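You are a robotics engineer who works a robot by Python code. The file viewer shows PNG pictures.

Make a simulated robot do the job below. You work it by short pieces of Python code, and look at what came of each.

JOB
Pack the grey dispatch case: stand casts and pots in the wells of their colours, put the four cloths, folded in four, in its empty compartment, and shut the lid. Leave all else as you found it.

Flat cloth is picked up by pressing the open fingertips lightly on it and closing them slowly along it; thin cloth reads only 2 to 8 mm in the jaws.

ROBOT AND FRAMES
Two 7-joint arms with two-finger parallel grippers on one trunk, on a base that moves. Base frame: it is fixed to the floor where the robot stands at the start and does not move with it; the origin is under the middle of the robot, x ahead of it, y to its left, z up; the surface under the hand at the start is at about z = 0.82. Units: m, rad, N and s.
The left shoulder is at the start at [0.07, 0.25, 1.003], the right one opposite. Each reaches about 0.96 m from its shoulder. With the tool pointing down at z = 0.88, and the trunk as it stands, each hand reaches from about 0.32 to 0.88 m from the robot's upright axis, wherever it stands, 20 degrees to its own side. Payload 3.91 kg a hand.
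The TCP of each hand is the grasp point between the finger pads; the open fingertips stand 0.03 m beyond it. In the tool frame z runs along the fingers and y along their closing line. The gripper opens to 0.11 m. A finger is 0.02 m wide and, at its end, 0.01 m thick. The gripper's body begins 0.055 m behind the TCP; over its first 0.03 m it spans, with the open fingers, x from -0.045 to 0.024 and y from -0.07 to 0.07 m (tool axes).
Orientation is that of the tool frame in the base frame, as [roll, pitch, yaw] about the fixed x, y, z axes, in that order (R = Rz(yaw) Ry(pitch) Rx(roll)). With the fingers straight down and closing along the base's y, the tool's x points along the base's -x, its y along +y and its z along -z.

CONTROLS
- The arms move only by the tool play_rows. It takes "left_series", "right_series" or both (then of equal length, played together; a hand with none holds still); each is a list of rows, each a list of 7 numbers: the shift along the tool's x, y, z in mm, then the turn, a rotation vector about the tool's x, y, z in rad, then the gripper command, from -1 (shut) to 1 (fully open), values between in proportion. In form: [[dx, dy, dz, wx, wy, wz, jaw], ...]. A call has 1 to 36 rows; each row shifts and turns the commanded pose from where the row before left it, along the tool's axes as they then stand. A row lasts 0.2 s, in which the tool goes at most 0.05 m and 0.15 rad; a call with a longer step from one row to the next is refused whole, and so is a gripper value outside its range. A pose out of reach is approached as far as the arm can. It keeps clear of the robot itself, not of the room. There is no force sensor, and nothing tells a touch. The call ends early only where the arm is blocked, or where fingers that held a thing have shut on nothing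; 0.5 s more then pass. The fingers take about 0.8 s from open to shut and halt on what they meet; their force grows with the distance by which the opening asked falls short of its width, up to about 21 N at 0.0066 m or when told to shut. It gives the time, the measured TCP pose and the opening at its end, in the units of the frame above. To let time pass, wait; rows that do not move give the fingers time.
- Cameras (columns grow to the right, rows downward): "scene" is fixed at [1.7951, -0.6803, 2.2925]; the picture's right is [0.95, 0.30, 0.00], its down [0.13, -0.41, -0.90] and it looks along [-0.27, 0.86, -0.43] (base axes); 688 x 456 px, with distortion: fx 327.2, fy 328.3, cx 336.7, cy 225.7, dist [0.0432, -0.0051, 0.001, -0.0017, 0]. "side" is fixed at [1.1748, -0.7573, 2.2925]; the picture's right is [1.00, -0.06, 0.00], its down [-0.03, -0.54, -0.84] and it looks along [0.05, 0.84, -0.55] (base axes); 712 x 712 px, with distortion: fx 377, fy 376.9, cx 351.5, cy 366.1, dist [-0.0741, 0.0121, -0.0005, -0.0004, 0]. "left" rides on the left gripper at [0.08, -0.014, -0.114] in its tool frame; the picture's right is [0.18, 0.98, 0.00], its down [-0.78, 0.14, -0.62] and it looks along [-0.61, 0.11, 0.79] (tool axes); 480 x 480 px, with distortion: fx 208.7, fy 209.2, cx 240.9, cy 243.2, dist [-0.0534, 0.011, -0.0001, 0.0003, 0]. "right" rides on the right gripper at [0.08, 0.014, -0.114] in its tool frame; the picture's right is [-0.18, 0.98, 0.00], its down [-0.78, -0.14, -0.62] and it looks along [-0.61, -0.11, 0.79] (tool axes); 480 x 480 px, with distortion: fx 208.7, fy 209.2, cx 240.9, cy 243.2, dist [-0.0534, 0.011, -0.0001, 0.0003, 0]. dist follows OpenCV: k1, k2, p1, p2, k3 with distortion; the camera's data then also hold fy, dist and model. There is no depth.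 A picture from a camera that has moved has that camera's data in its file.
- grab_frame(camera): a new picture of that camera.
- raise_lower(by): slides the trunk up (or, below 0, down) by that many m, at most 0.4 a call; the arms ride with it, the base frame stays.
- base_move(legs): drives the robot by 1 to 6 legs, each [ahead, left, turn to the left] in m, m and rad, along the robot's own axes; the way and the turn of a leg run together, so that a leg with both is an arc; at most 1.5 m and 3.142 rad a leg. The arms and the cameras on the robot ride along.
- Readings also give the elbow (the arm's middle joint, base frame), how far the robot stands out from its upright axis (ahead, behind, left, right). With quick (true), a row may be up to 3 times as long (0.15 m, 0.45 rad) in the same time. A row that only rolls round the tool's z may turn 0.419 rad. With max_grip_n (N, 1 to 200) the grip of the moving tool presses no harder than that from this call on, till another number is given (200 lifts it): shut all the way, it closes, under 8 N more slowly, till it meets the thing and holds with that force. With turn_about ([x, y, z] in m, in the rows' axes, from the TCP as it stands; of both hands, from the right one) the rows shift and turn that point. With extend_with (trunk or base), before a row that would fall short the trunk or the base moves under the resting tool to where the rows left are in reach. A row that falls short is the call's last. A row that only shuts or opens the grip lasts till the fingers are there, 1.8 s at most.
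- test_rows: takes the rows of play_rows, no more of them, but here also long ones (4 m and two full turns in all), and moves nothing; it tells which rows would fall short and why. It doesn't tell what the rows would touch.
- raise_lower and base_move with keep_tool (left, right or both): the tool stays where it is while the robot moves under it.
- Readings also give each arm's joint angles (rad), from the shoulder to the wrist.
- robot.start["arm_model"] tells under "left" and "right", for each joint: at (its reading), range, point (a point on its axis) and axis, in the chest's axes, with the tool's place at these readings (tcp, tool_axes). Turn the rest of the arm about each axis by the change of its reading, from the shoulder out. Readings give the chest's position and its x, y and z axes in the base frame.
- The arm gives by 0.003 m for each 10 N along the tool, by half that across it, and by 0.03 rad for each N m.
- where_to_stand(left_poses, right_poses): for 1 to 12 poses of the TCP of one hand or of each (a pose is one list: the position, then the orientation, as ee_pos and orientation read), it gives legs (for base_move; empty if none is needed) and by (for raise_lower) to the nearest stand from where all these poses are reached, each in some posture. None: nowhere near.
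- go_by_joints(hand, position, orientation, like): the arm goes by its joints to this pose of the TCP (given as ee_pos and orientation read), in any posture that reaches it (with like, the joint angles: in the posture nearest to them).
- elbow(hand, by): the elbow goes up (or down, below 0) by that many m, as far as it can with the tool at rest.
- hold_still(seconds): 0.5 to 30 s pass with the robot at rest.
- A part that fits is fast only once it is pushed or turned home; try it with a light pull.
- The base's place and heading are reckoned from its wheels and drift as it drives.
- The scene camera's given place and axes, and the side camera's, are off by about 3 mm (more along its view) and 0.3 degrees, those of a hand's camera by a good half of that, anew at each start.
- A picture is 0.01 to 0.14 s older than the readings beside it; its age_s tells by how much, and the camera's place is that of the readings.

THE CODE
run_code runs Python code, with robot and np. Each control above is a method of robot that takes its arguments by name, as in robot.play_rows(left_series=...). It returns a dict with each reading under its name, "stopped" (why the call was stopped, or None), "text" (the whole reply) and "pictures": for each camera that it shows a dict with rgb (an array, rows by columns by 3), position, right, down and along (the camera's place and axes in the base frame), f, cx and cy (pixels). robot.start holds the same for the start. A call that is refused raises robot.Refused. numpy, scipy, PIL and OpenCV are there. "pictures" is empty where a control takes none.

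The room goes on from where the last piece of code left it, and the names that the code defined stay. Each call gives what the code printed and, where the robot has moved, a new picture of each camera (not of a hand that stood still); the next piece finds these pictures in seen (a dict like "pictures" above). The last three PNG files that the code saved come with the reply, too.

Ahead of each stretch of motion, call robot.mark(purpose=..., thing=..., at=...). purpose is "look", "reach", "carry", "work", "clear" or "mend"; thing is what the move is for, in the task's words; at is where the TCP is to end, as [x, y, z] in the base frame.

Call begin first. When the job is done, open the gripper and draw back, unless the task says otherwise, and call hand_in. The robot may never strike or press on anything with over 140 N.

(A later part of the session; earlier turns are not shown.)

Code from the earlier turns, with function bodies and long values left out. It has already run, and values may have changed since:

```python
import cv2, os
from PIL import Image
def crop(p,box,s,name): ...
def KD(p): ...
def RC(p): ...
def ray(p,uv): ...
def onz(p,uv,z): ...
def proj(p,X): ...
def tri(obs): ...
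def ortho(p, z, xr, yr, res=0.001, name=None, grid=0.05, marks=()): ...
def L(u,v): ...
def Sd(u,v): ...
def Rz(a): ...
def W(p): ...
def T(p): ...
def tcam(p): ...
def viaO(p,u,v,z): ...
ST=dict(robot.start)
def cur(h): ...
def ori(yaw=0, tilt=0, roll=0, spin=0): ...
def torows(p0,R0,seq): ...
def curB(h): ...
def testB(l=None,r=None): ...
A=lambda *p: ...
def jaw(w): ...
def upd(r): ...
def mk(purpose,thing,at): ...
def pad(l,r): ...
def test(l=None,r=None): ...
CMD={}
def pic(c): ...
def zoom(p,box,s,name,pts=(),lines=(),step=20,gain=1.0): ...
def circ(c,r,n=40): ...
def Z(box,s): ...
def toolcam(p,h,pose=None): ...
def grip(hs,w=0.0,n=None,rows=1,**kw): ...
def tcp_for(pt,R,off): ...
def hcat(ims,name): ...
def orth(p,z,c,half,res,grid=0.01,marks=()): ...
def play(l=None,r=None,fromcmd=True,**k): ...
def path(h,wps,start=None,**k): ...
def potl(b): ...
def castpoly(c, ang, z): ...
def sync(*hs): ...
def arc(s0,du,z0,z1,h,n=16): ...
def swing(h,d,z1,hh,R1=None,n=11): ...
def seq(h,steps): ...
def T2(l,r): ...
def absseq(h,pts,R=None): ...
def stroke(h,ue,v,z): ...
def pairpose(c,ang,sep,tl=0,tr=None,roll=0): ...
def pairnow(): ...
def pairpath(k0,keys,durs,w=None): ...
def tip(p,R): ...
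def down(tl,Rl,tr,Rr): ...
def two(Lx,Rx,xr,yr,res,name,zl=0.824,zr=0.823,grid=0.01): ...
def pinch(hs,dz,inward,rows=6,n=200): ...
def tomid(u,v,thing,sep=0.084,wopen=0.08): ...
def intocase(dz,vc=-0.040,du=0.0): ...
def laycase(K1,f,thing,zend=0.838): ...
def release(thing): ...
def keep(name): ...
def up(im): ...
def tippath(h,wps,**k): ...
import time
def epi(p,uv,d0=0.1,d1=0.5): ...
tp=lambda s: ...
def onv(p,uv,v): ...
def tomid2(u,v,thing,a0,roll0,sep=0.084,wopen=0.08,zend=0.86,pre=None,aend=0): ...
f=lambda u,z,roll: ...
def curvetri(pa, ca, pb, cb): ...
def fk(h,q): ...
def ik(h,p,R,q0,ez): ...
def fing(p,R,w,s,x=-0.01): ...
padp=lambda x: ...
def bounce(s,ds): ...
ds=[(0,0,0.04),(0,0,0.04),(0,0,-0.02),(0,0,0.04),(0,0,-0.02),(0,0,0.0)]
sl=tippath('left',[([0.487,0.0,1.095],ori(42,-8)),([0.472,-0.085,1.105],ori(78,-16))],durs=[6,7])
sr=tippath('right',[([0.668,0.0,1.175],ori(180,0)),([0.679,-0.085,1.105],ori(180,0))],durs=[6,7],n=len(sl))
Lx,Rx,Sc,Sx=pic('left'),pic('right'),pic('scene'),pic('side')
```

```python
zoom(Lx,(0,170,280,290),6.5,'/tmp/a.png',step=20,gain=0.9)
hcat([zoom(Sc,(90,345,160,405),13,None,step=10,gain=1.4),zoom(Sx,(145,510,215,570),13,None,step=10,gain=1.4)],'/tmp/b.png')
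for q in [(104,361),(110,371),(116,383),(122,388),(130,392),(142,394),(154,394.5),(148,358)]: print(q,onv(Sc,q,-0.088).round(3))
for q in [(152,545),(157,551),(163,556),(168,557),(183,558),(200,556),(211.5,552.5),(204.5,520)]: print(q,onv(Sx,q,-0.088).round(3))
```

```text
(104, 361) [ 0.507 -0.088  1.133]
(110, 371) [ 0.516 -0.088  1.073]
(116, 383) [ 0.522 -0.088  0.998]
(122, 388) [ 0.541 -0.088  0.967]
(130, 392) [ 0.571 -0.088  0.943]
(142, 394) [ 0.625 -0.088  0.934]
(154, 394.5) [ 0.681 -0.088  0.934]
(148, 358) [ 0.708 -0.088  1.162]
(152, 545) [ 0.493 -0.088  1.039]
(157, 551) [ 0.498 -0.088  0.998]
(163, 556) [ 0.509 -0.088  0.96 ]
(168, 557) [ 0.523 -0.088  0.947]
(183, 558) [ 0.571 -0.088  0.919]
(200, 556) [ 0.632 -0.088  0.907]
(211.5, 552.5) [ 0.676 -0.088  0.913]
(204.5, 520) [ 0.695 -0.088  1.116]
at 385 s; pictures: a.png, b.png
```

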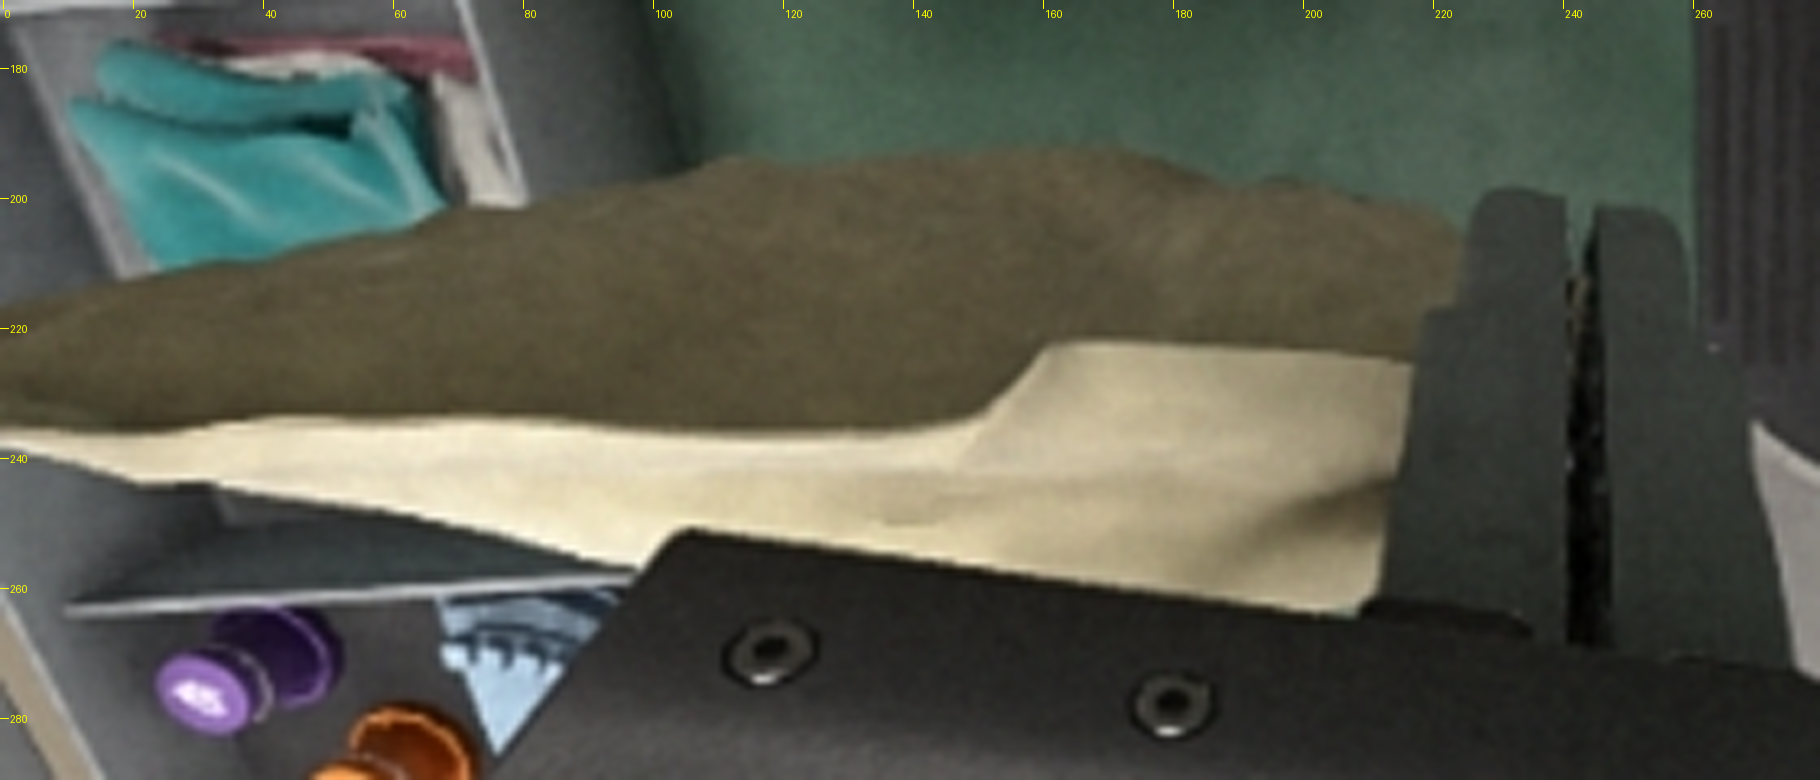

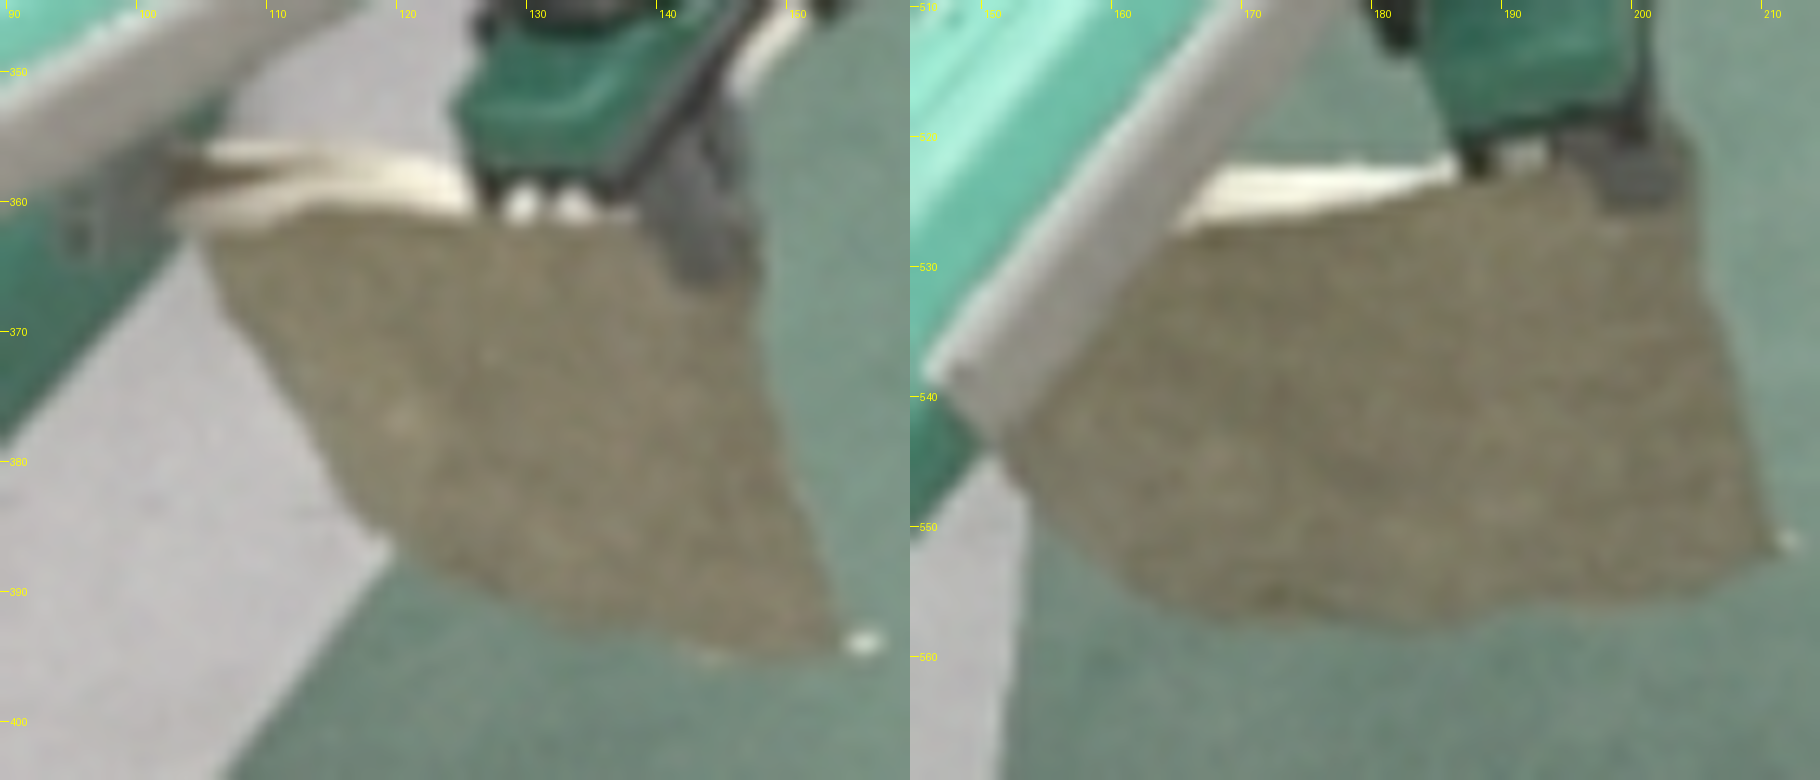

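```python
K=[(0.06,1.085,0,-14),(0.15,1.05,0,-12),(0.125,1.0,4,-10),(0.04,0.93,10,-10),(-0.05,0.865,18,-10),(-0.115,0.832,22,-10)]
du=[5,4,2.5,4,4,4]
sl=tippath('left',[([0.472,v+0.004,z],ori(74,t)) for v,z,r,t in K],durs=du)
sr=tippath('right',[([0.679,v,z],ori(180,0,-r)) for v,z,r,t in K],durs=du,n=len(sl))
if len(sr)>len(sl): sl=tippath('left',[([0.472,v+0.004,z],ori(74,t)) for v,z,r,t in K],durs=du,n=len(sr))
print(len(sl),len(sr),sr[-1][1][:,2].round(2),np.linalg.norm(tp(sl)-tp(sr),axis=1).round(3),test(sl,sr))
mk('work','beige cloth: lay it out flat',sr[-1][0])
play(sl,sr)
Lx,Rx,Sc,Sx=pic('left'),pic('right'),pic('scene'),pic('side')
two(Lx,Rx,(0.42,0.74),(-0.16,0.16),0.0004,'/tmp/a.png',grid=0.02)
hcat([zoom(Sc,(85,345,195,435),8,None,step=10,gain=1.1),zoom(Sx,(140,500,240,590),8,None,step=10,gain=1.1)],'/tmp/b.png')
print(ST['left_joint angles'],ST['right_joint angles'],T(ST['left_elbow']),T(ST['right_elbow']))
```

```text
24 24 [ 0.    0.37 -0.93] [0.206 0.206 0.206 0.206 0.206 0.206 0.206 0.206 0.207 0.207 0.207 0.207
 0.207 0.207 0.207 0.207 0.207 0.207 0.207 0.207 0.207 0.207 0.207 0.207] every row is in reach
left t=389.8 [ 0.4746 -0.1067  0.8609] err mm [ 1.1 -0.7 -0.6] ang [-0.    -0.006  0.002] w 0.0021
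right t=389.8 [ 0.6765 -0.1274  0.8573] err mm [-2.5 -1.2 -2.5] ang [ 0.002 -0.003  0.003] w 0.002
[2.224, -0.099, -1.979, 1.871, 2.19, -0.838, 2.923] [2.018, 0.801, -2.08, 1.826, -1.049, 1.03, 0.813] [0.48812096 0.24593484 1.238     ] [ 0.43768425 -0.47225133  1.1201    ]
at 390 s; pictures: scene, right, left, side, a.png, b.png
```

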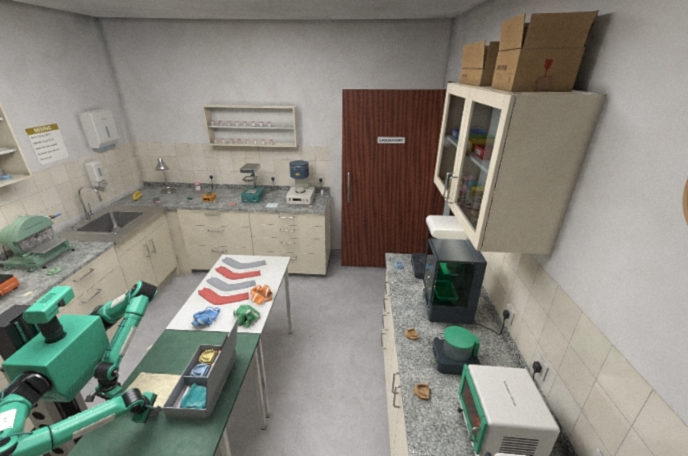

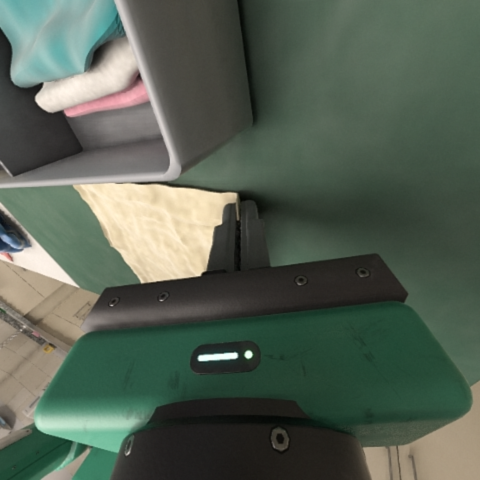

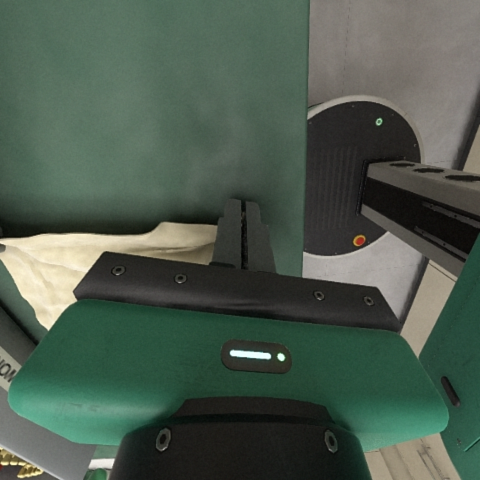

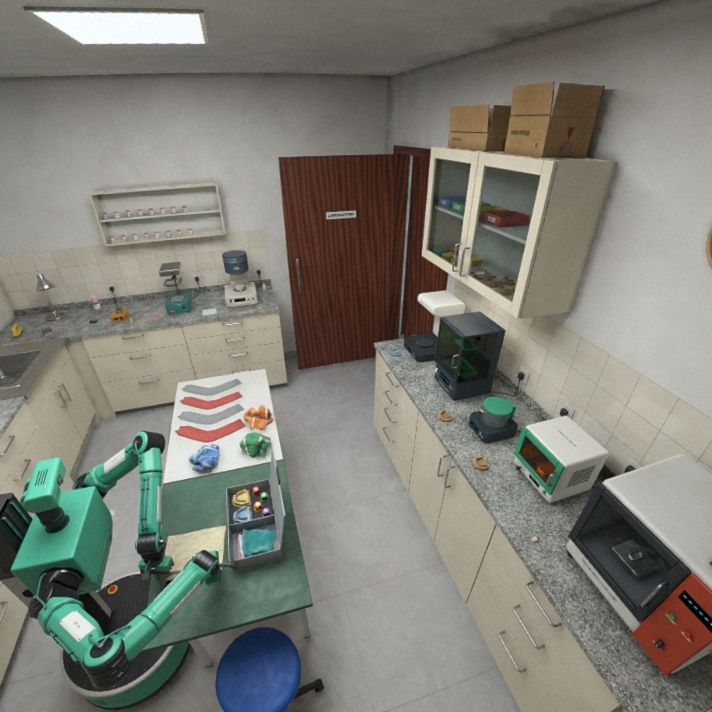

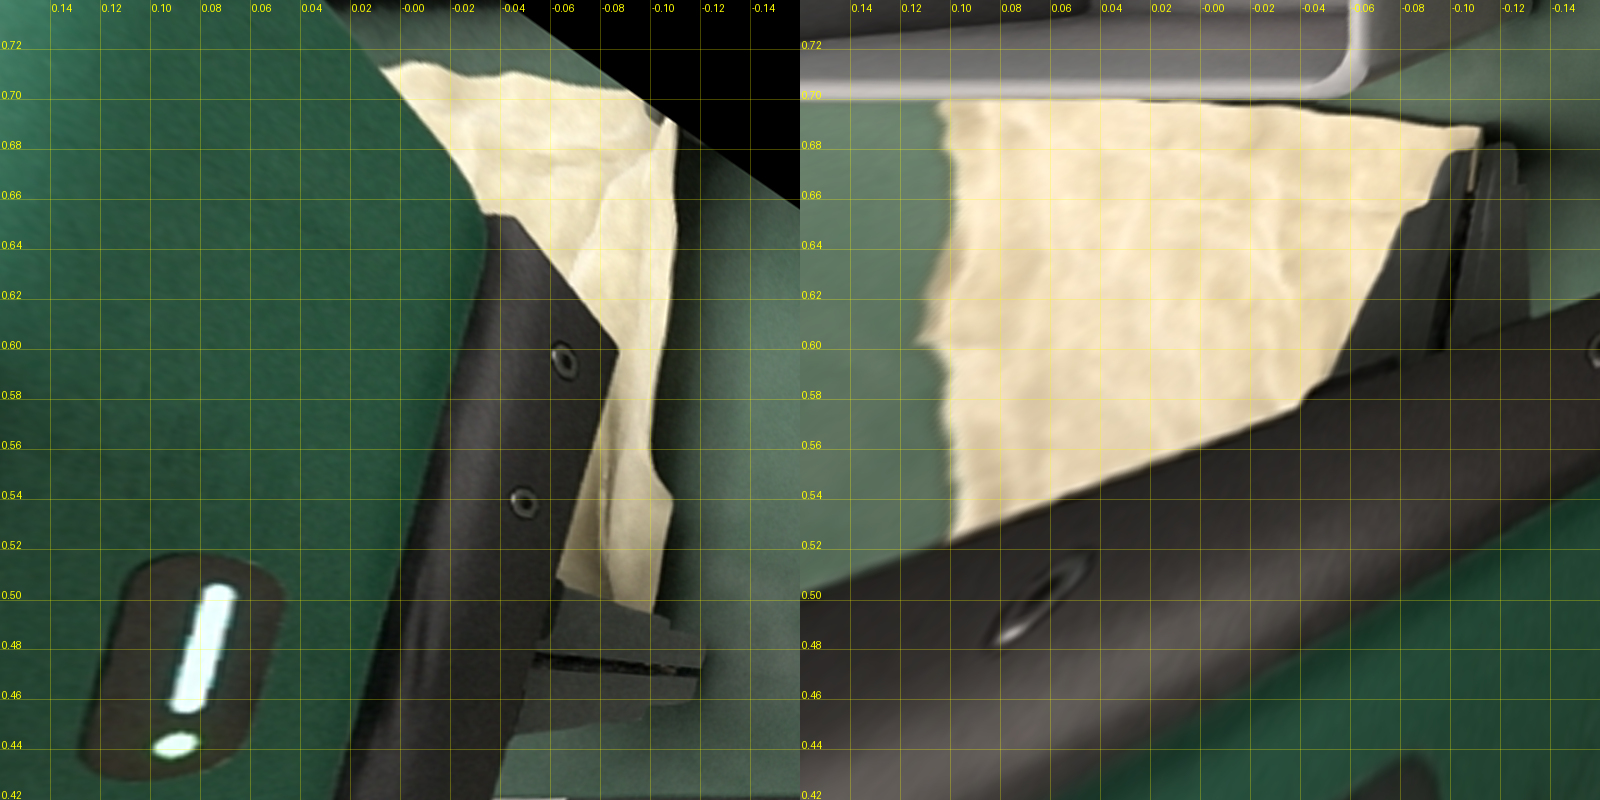

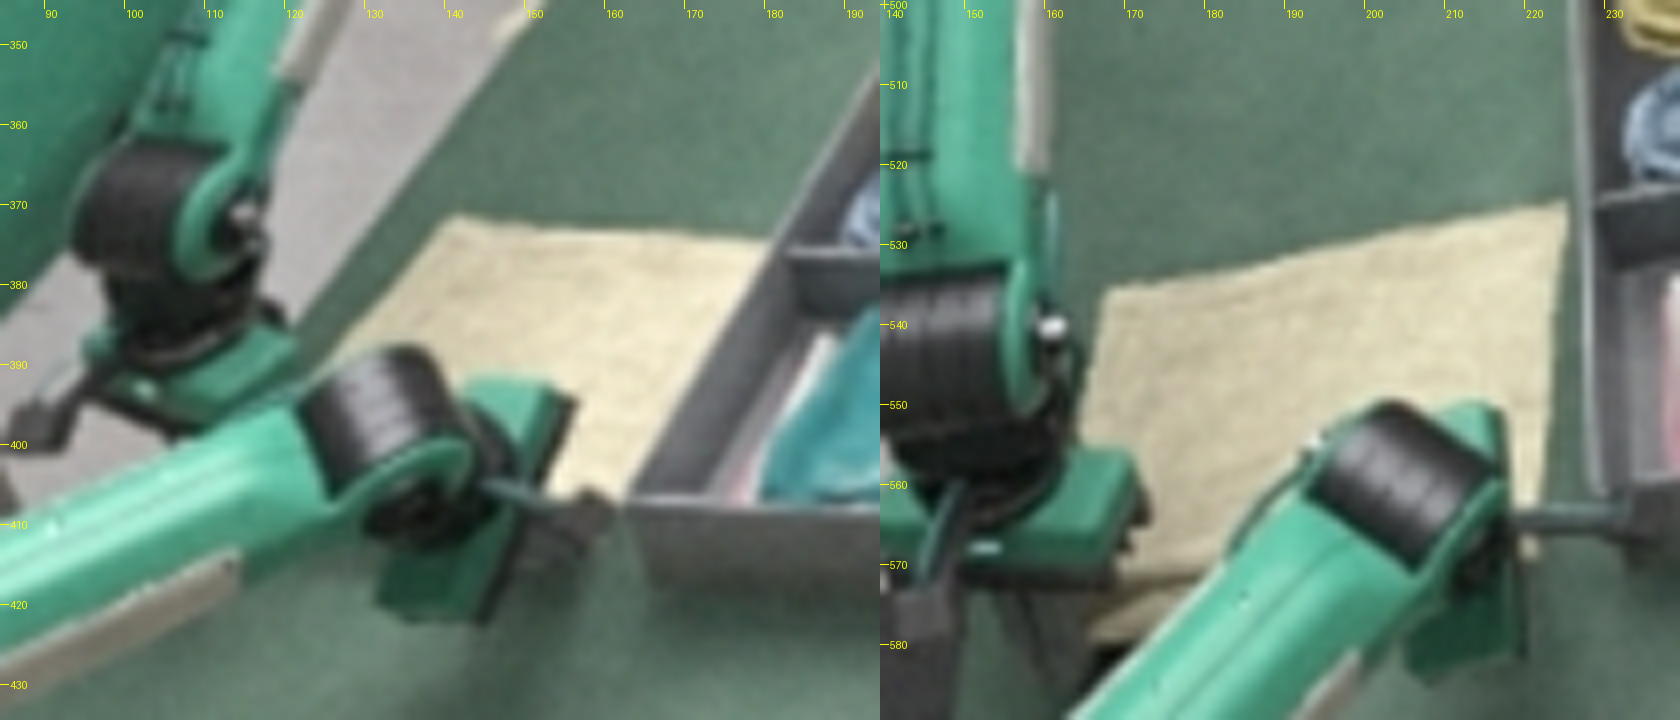

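```python
stR=[((0,-0.006,0),0.012),((0,-0.016,0.001),0.022),((0,-0.028,0.003),0.028),((0,-0.037,0.014),0.03),((0,-0.036,0.035),0.034)]
stL=[((-0.006,-0.002,0),0.012),((-0.016,-0.005,0),0.022),((-0.027,-0.008,0.002),0.028),((-0.034,-0.010,0.014),0.03),((-0.032,-0.008,0.038),0.034)]
mk('clear','beige cloth',CMD['right'][0]+[0,-0.036,0.035])
play(seq('left',stL),seq('right',stR),check=False)
sl=tippath('left',[([0.46,-0.07,0.895],ori(42,-4),0.04),([0.482,-0.008,0.872],ori(0,0),0.045)],durs=[5,6])
sr=tippath('right',[([0.682,-0.09,0.895],ori(180,0,-10),0.04),([0.684,-0.012,0.872],ori(180,0),0.045)],durs=[5,6],n=len(sl))
mk('reach','beige cloth: middle line',sr[-1][0])
play(sl,sr); sync('left','right')
Lx,Rx,Sc,Sx=pic('left'),pic('right'),pic('scene'),pic('side')
two(Lx,Rx,(0.42,0.74),(-0.17,0.15),0.0004,'/tmp/a.png',grid=0.02,zl=0.823,zr=0.822)
ims=[]
for p in (Sc,Sx):
    ortho(p,0.822,(0.42,0.74),(-0.17,0.15),0.0005,'/tmp/1.png',0.04); ims.append(Image.open('/tmp/1.png').copy()); os.remove('/tmp/1.png')
hcat(ims,'/tmp/b.png')
```

```text
left t=392.0 [ 0.4426 -0.1135  0.8983] err mm [ 1.2  0.5 -1.2] ang [0.001 0.001 0.004] w 0.0342
right t=392.0 [ 0.6781 -0.1618  0.8934] err mm [-0.9  0.5 -1.4] ang [0.005 0.    0.001] w 0.0338
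left t=395.7 [ 0.4822 -0.0065  0.9011] err mm [ 0.2  1.5 -0.9] ang [ 0.004 -0.002  0.003] w 0.0432
right t=395.7 [ 0.6837 -0.0125  0.9017] err mm [-0.3 -0.5 -0.3] ang [ 0.002 -0.002  0.   ] w 0.0458
at 396 s; pictures: scene, right, left, side, a.png, b.png
```

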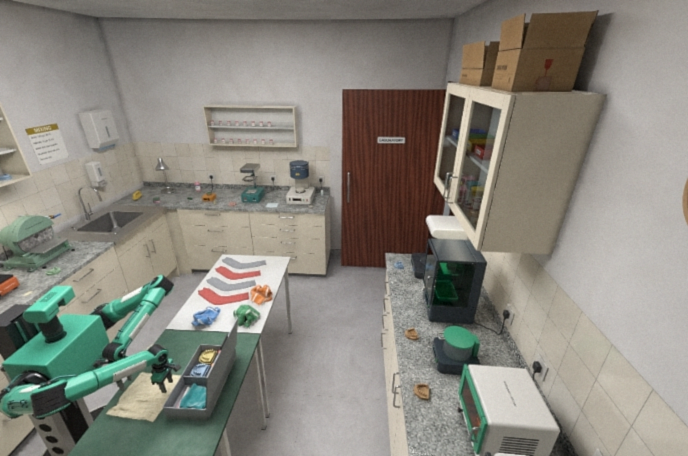

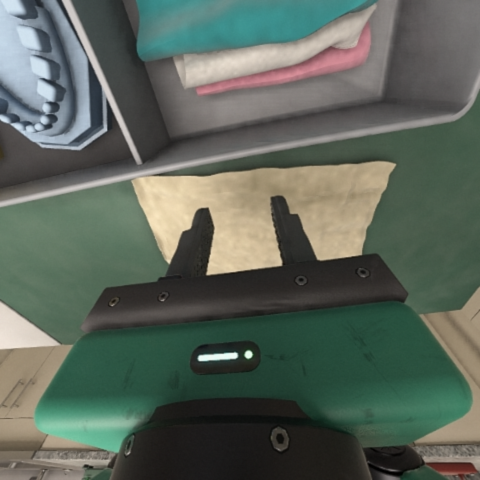

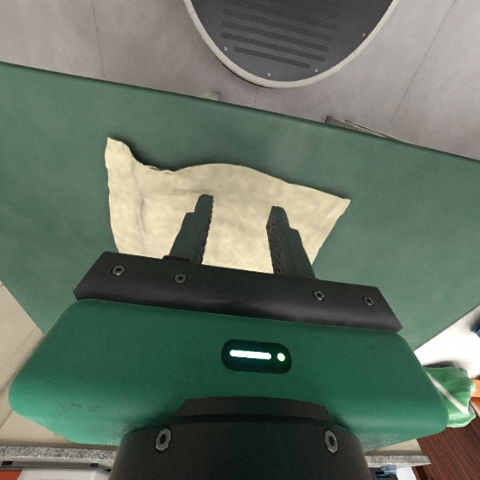

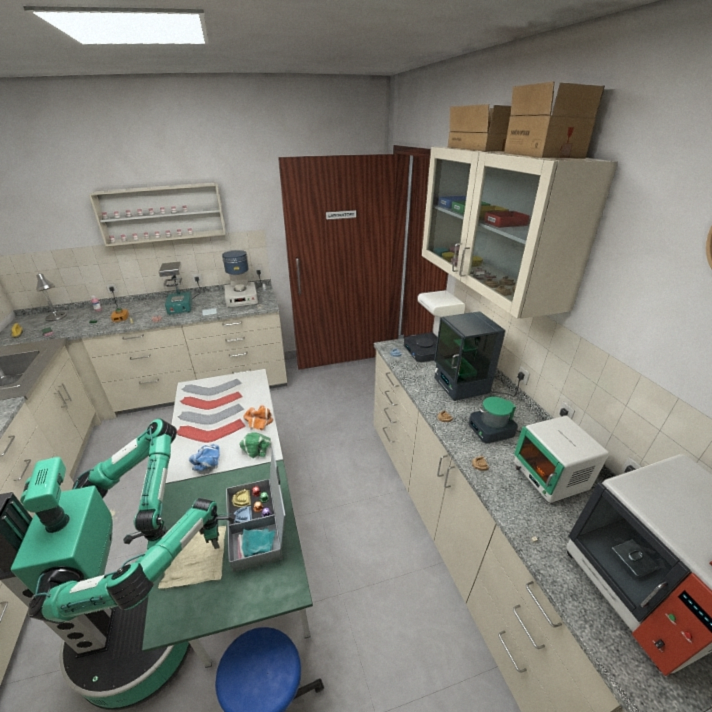

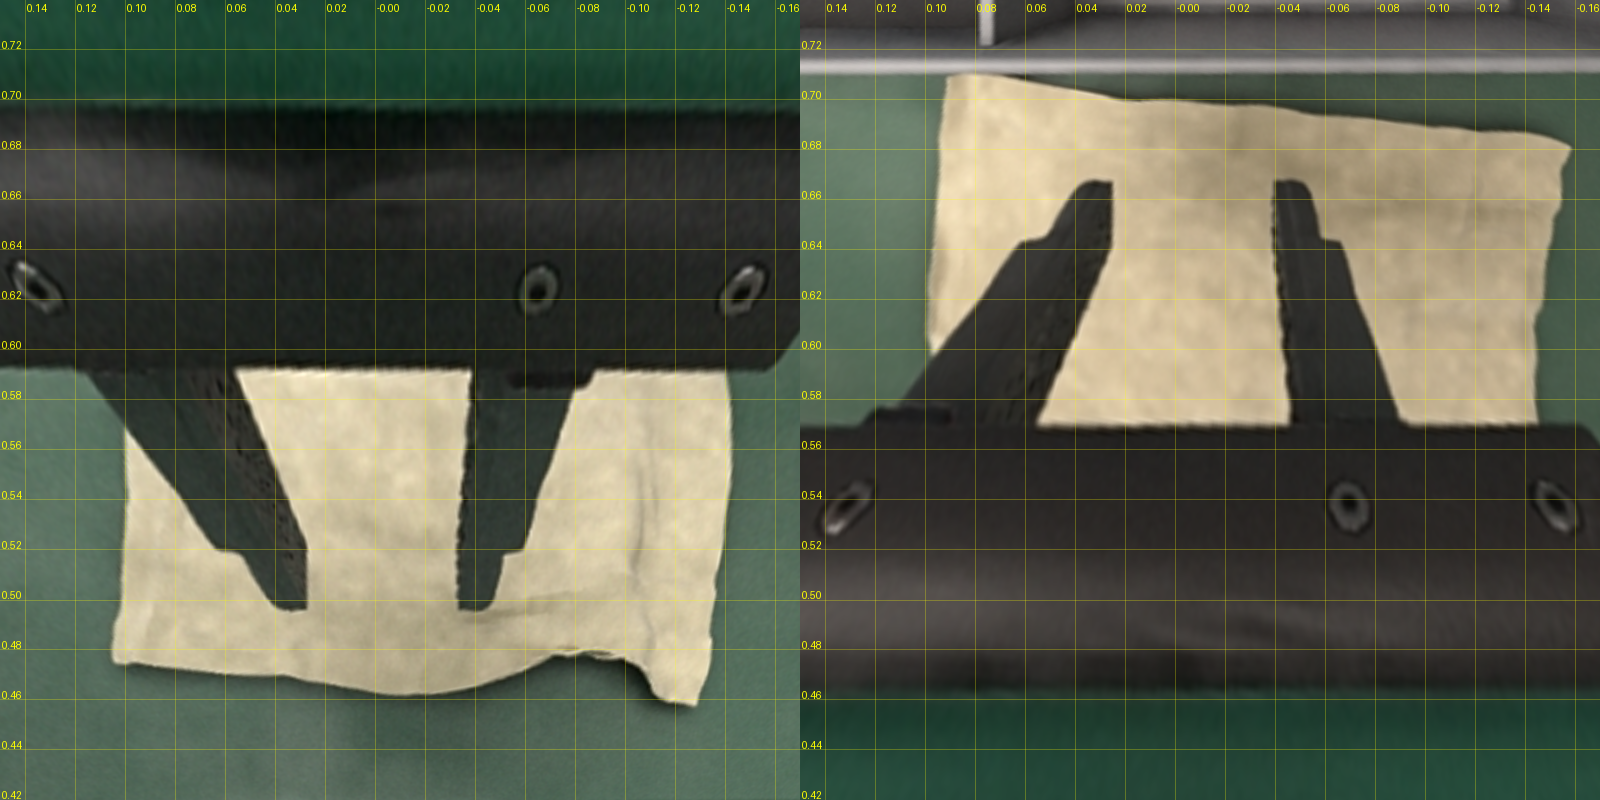

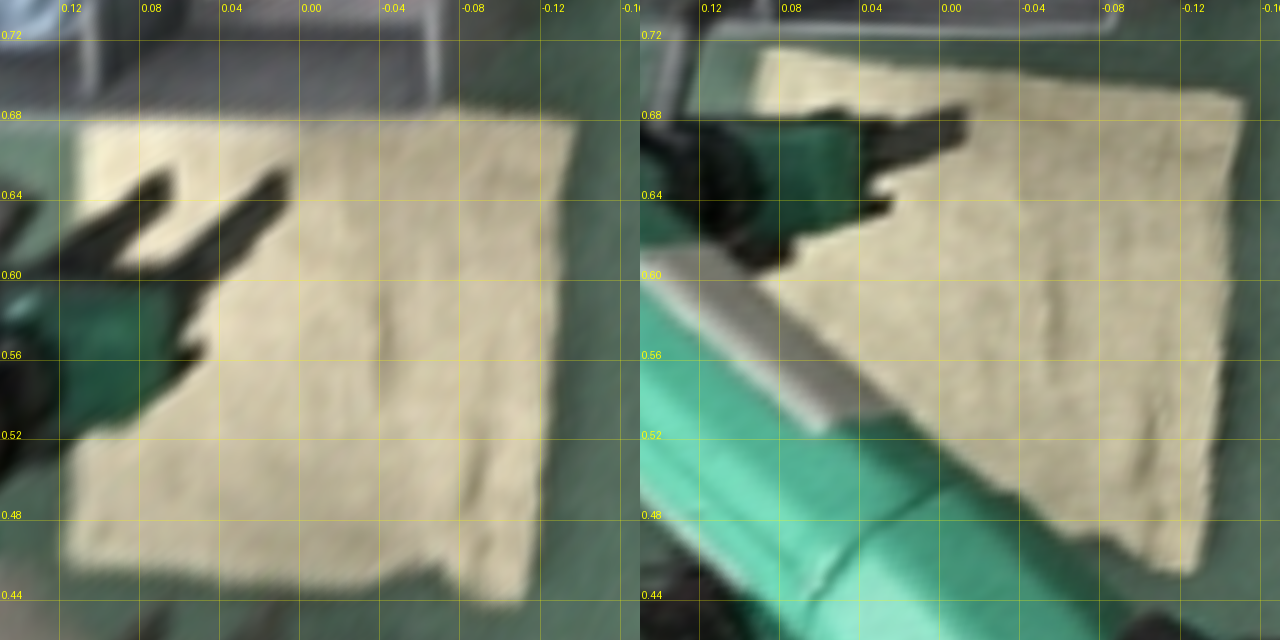

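```python
Rl_,Rr_=ori(-4,0),ori(176,0)
tl_=[0.4845,-0.012,0.8212]; tr_=[0.6755,-0.0265,0.8202]
mk('reach','beige cloth: middle line',tip(tr_,Rr_))
down(tl_,Rl_,tr_,Rr_)
mk('work','beige cloth: first fold',tip(tr_,Rr_))
pinch(['left','right'],{'left':-0.0015,'right':-0.0015},{'left':(0,0,0),'right':(0,0,0)},rows=3)
Lx,Rx=pic('left'),pic('right')
hcat([zoom(Lx,(80,100,400,300),3,None,step=20,gain=1.0),zoom(Rx,(80,100,400,300),3,None,step=20,gain=1.0)],'/tmp/b.png')
```

```text
left t=397.4 [ 0.4849 -0.0119  0.8514] err mm [0.4 0.1 0.2] ang [-0.004  0.    -0.001] w 0.0432
right t=397.4 [ 0.6758 -0.0265  0.8502] err mm [ 0.3 -0.  -0. ] ang [-0.001  0.     0.003] w 0.0429
left t=404.1 [ 0.4846 -0.0123  0.8507] err mm [ 0.1 -0.3  1. ] ang [-0.     0.005 -0.002] w 0.0097
right t=404.1 [ 0.6756 -0.0262  0.8505] err mm [0.1 0.3 1.8] ang [ 0.    -0.004  0.003] w 0.0073
at 404 s; pictures: scene, right, left, side, b.png
```

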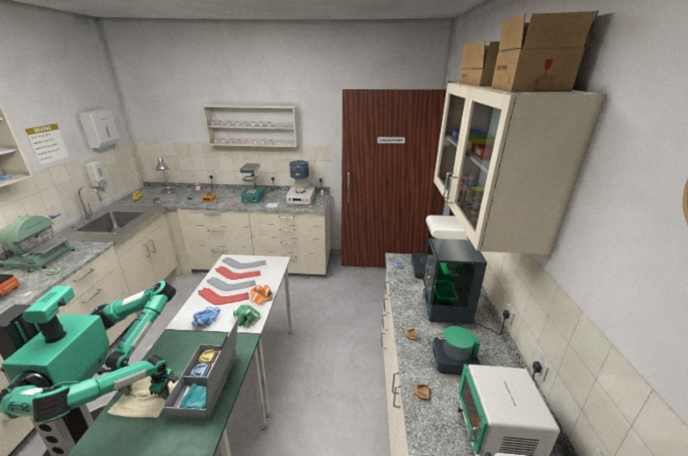

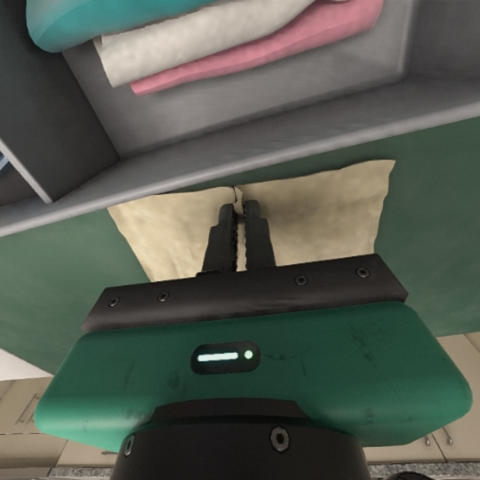

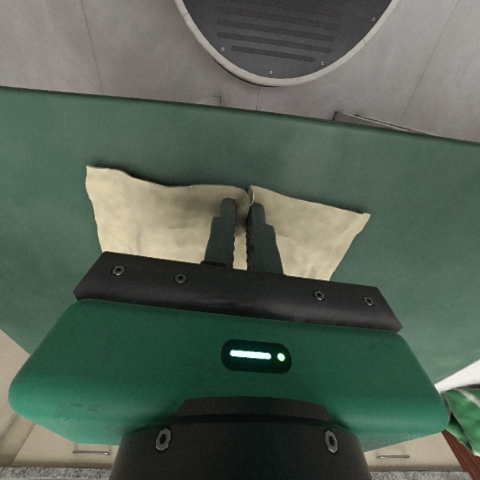

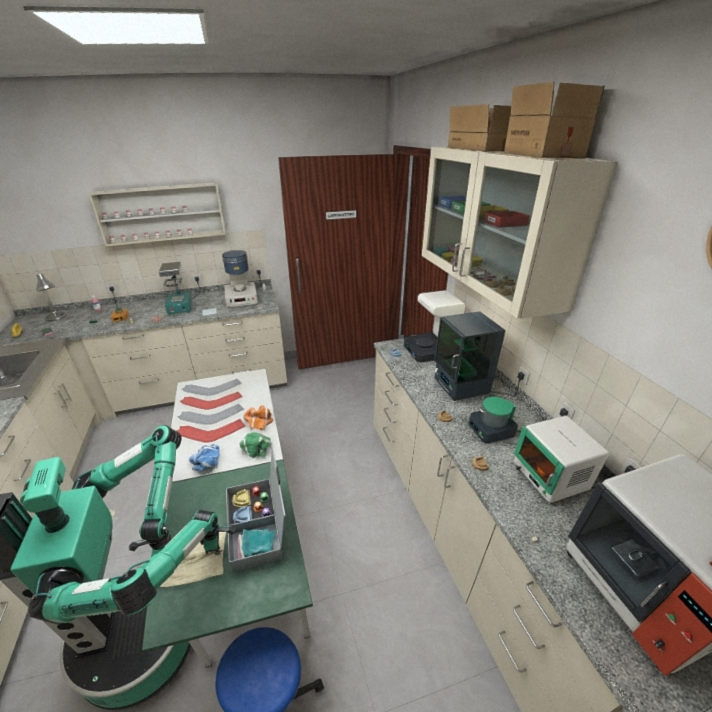

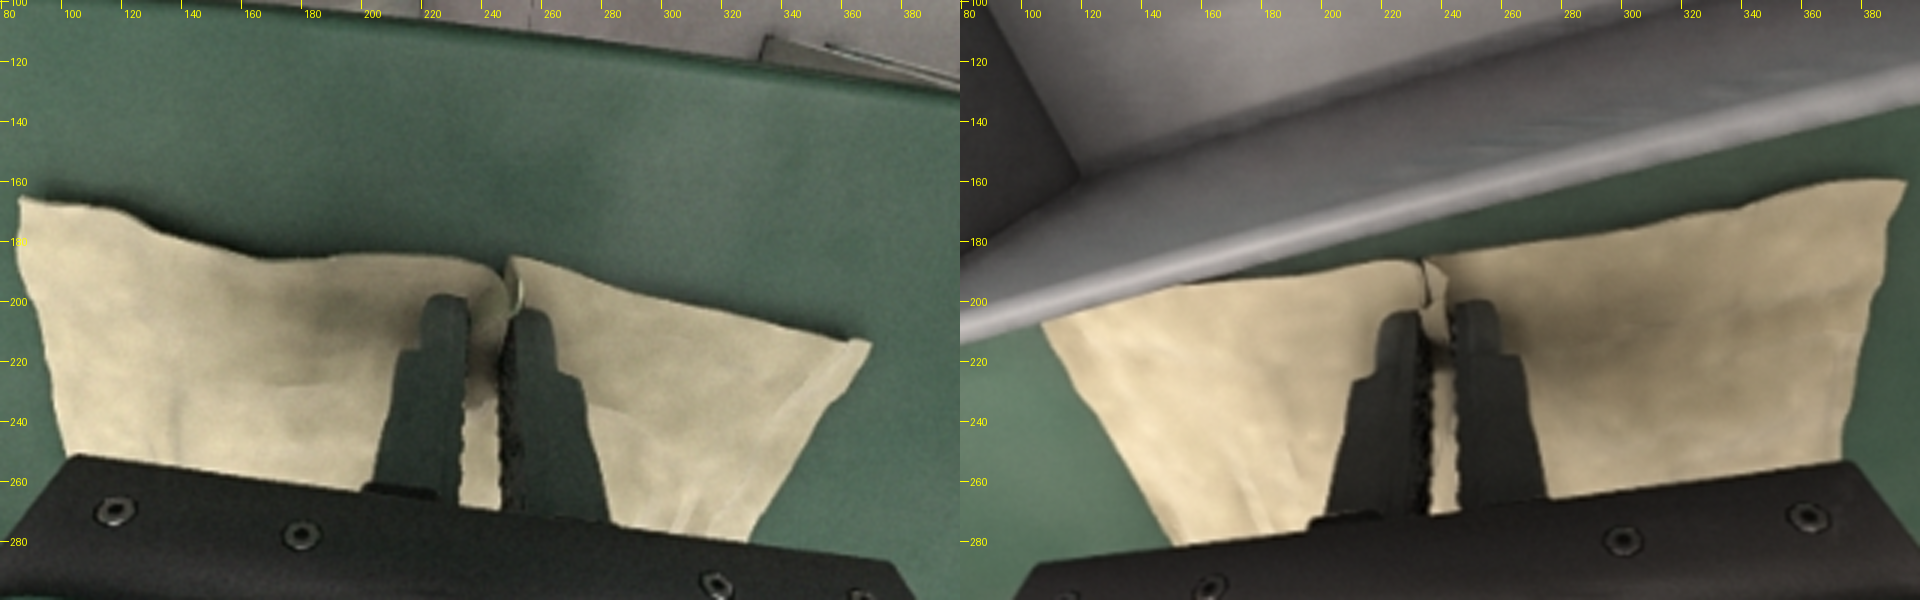

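```python
st=[((0,0,0.0015),0),((0,0,0.003),0),((0,0,0.0045),0)]
play(seq('left',st),seq('right',st),check=False)
assert 0.002<ST['left_gripper_width']<0.006 and 0.002<ST['right_gripper_width']<0.006
sl=tippath('left',[([0.483,0.0,0.90],ori(-2,0)),([0.481,0.052,0.955],ori(0,0))],durs=[4,4])
sr=tippath('right',[([0.675,-0.010,0.899],ori(178,0)),([0.674,0.047,0.954],ori(180,0))],durs=[4,4],n=len(sl))
play(sl,sr)
time.sleep(0.4)
Lx,Rx,Sc,Sx=pic('left'),pic('right'),pic('scene'),pic('side')
hcat([zoom(Lx,(140,100,340,300),4.8,None,step=20,gain=1.0),zoom(Rx,(140,100,340,300),4.8,None,step=20,gain=1.0)],'/tmp/a.png')
hcat([zoom(Sc,(105,340,195,410),10,None,step=10,gain=1.1),zoom(Sx,(140,500,230,570),10,None,step=10,gain=1.1)],'/tmp/b.png')
```

```text
left t=405.2 [ 0.4843 -0.0125  0.8544] err mm [-0.2 -0.5  0.2] ang [-0.     0.005  0.   ] w 0.0097
right t=405.2 [ 0.6754 -0.0265  0.8525] err mm [-0.1 -0.  -0.7] ang [ 0.    -0.002  0.003] w 0.0025
Traceback (most recent call last):
  File "code136", line 4, in <module>
    assert 0.002<ST['left_gripper_width']<0.006 and 0.002<ST['right_gripper_width']<0.006
           ^^^^^^^^^^^^^^^^^^^^^^^^^^^^^^^^^^^^^^^^^^^^^^^^^^^^^^^^^^^^^^^^^^^^^^^^^^^^^^
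AssertionError
at 405 s; pictures: scene, right, left, side
```

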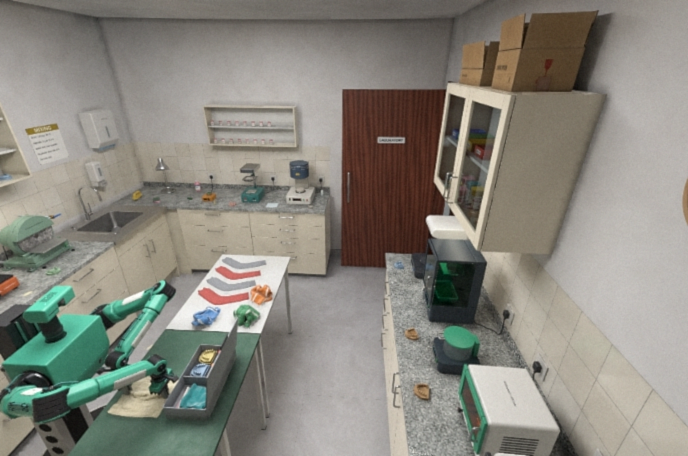

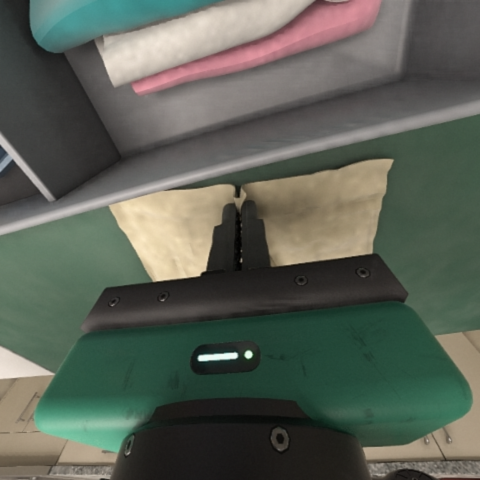

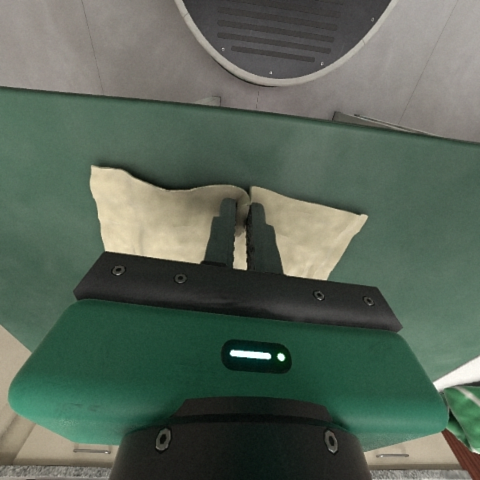

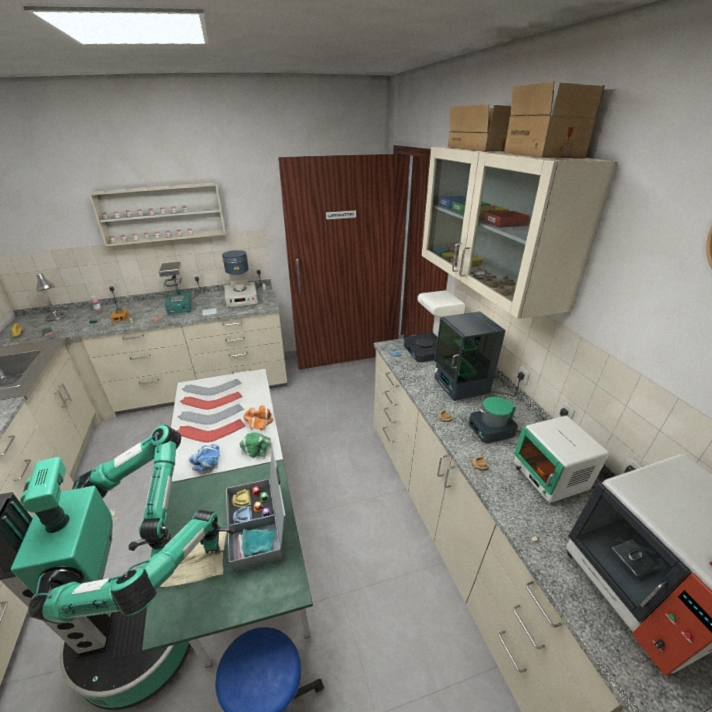

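```python
Lx,Rx=pic('left'),pic('right')
print(ST['left_gripper_width'],ST['right_gripper_width'],cur('left')[0],cur('right')[0],ST['time_s'])
hcat([zoom(Lx,(195,165,295,275),9,None,step=10,gain=1.4),zoom(Rx,(190,165,290,275),9,None,step=10,gain=1.4)],'/tmp/a.png')
```

```text
0.0097 0.0025 [ 0.48431024 -0.0124918   0.8544    ] [ 0.67537911 -0.02654267  0.8525    ] 405.2
at 405 s; pictures: a.png
```

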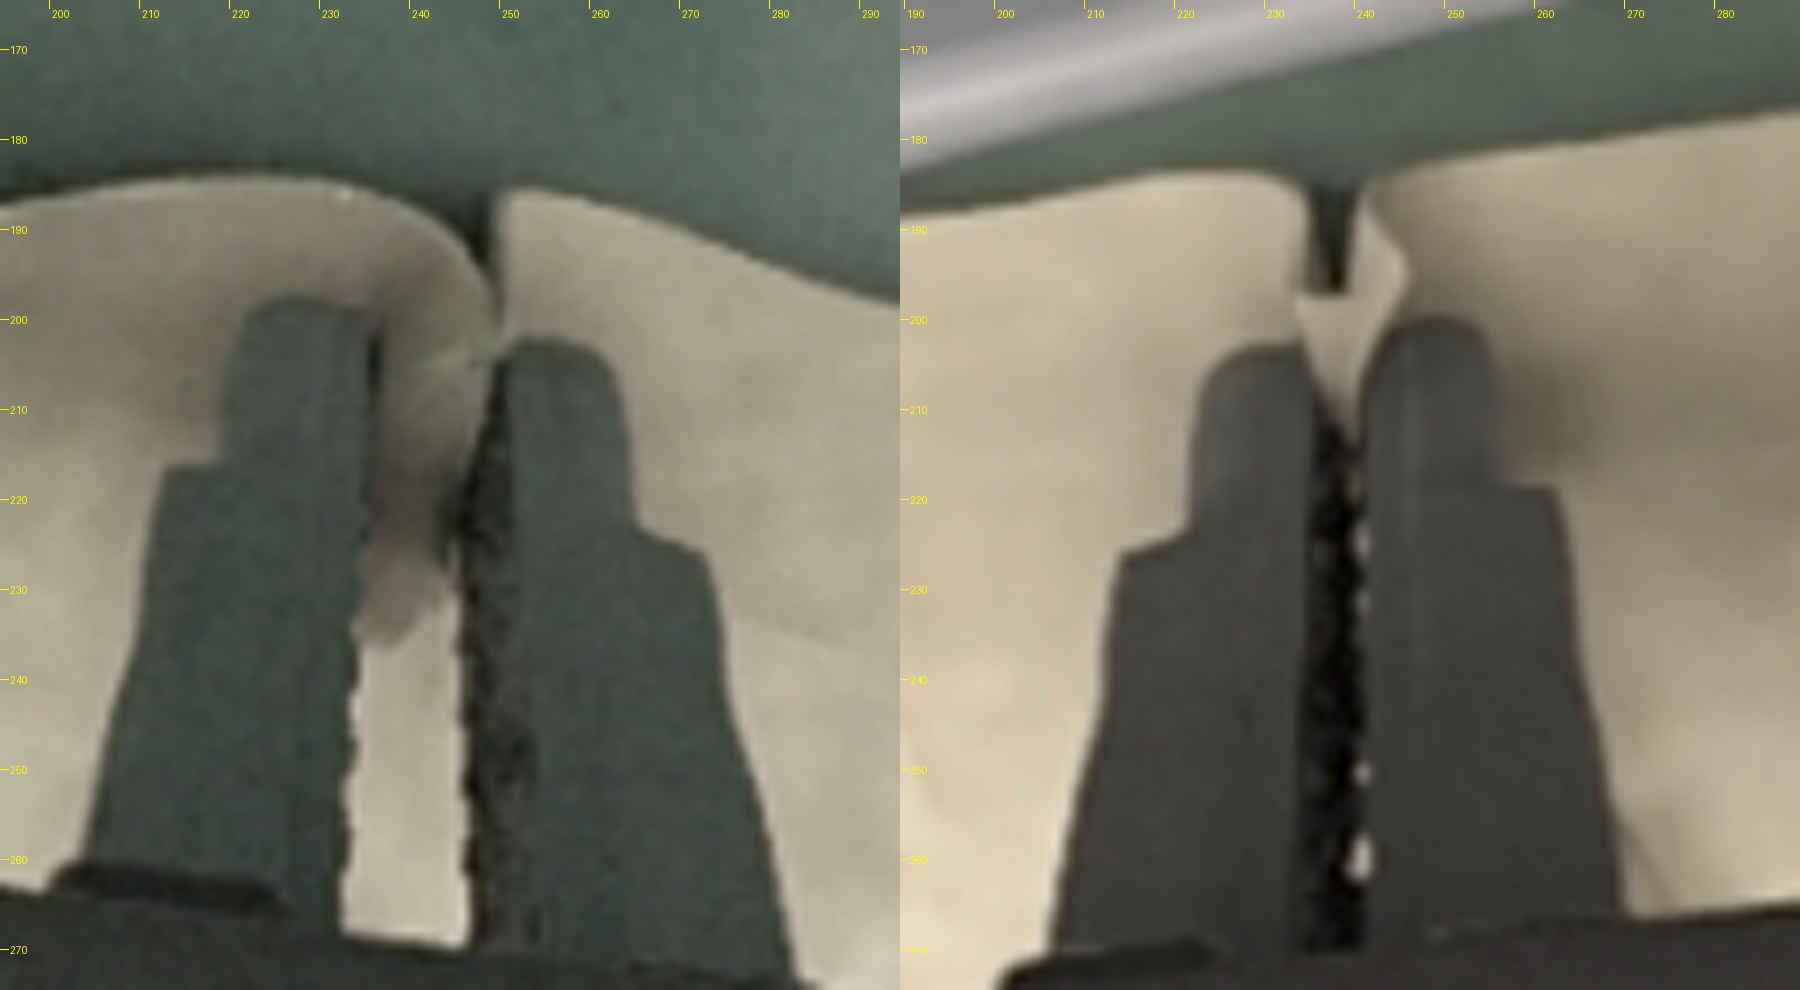

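```python
sl=tippath('left',[([0.4835,-0.010,0.865],ori(-3,0))],durs=[4])
sr=tippath('right',[([0.675,-0.023,0.864],ori(177,0))],durs=[4],n=len(sl))
mk('work','beige cloth: first fold',sr[-1][0])
play(sl,sr)
Lx,Rx,Sc,Sx=pic('left'),pic('right'),pic('scene'),pic('side')
hcat([zoom(Lx,(110,120,370,290),3.6,None,step=20,gain=1.0),zoom(Rx,(110,120,370,290),3.6,None,step=20,gain=1.0)],'/tmp/a.png')
```

```text
left t=406.5 [ 0.4836 -0.011   0.8956] err mm [ 0.1 -1.   0.6] ang [ 0.002  0.002 -0.003] w 0.0097
right t=406.5 [ 0.6751 -0.0234  0.8936] err mm [ 0.1 -0.4 -0.4] ang [ 0.002 -0.     0.   ] w 0.0024
at 406 s; pictures: scene, right, left, side, a.png
```

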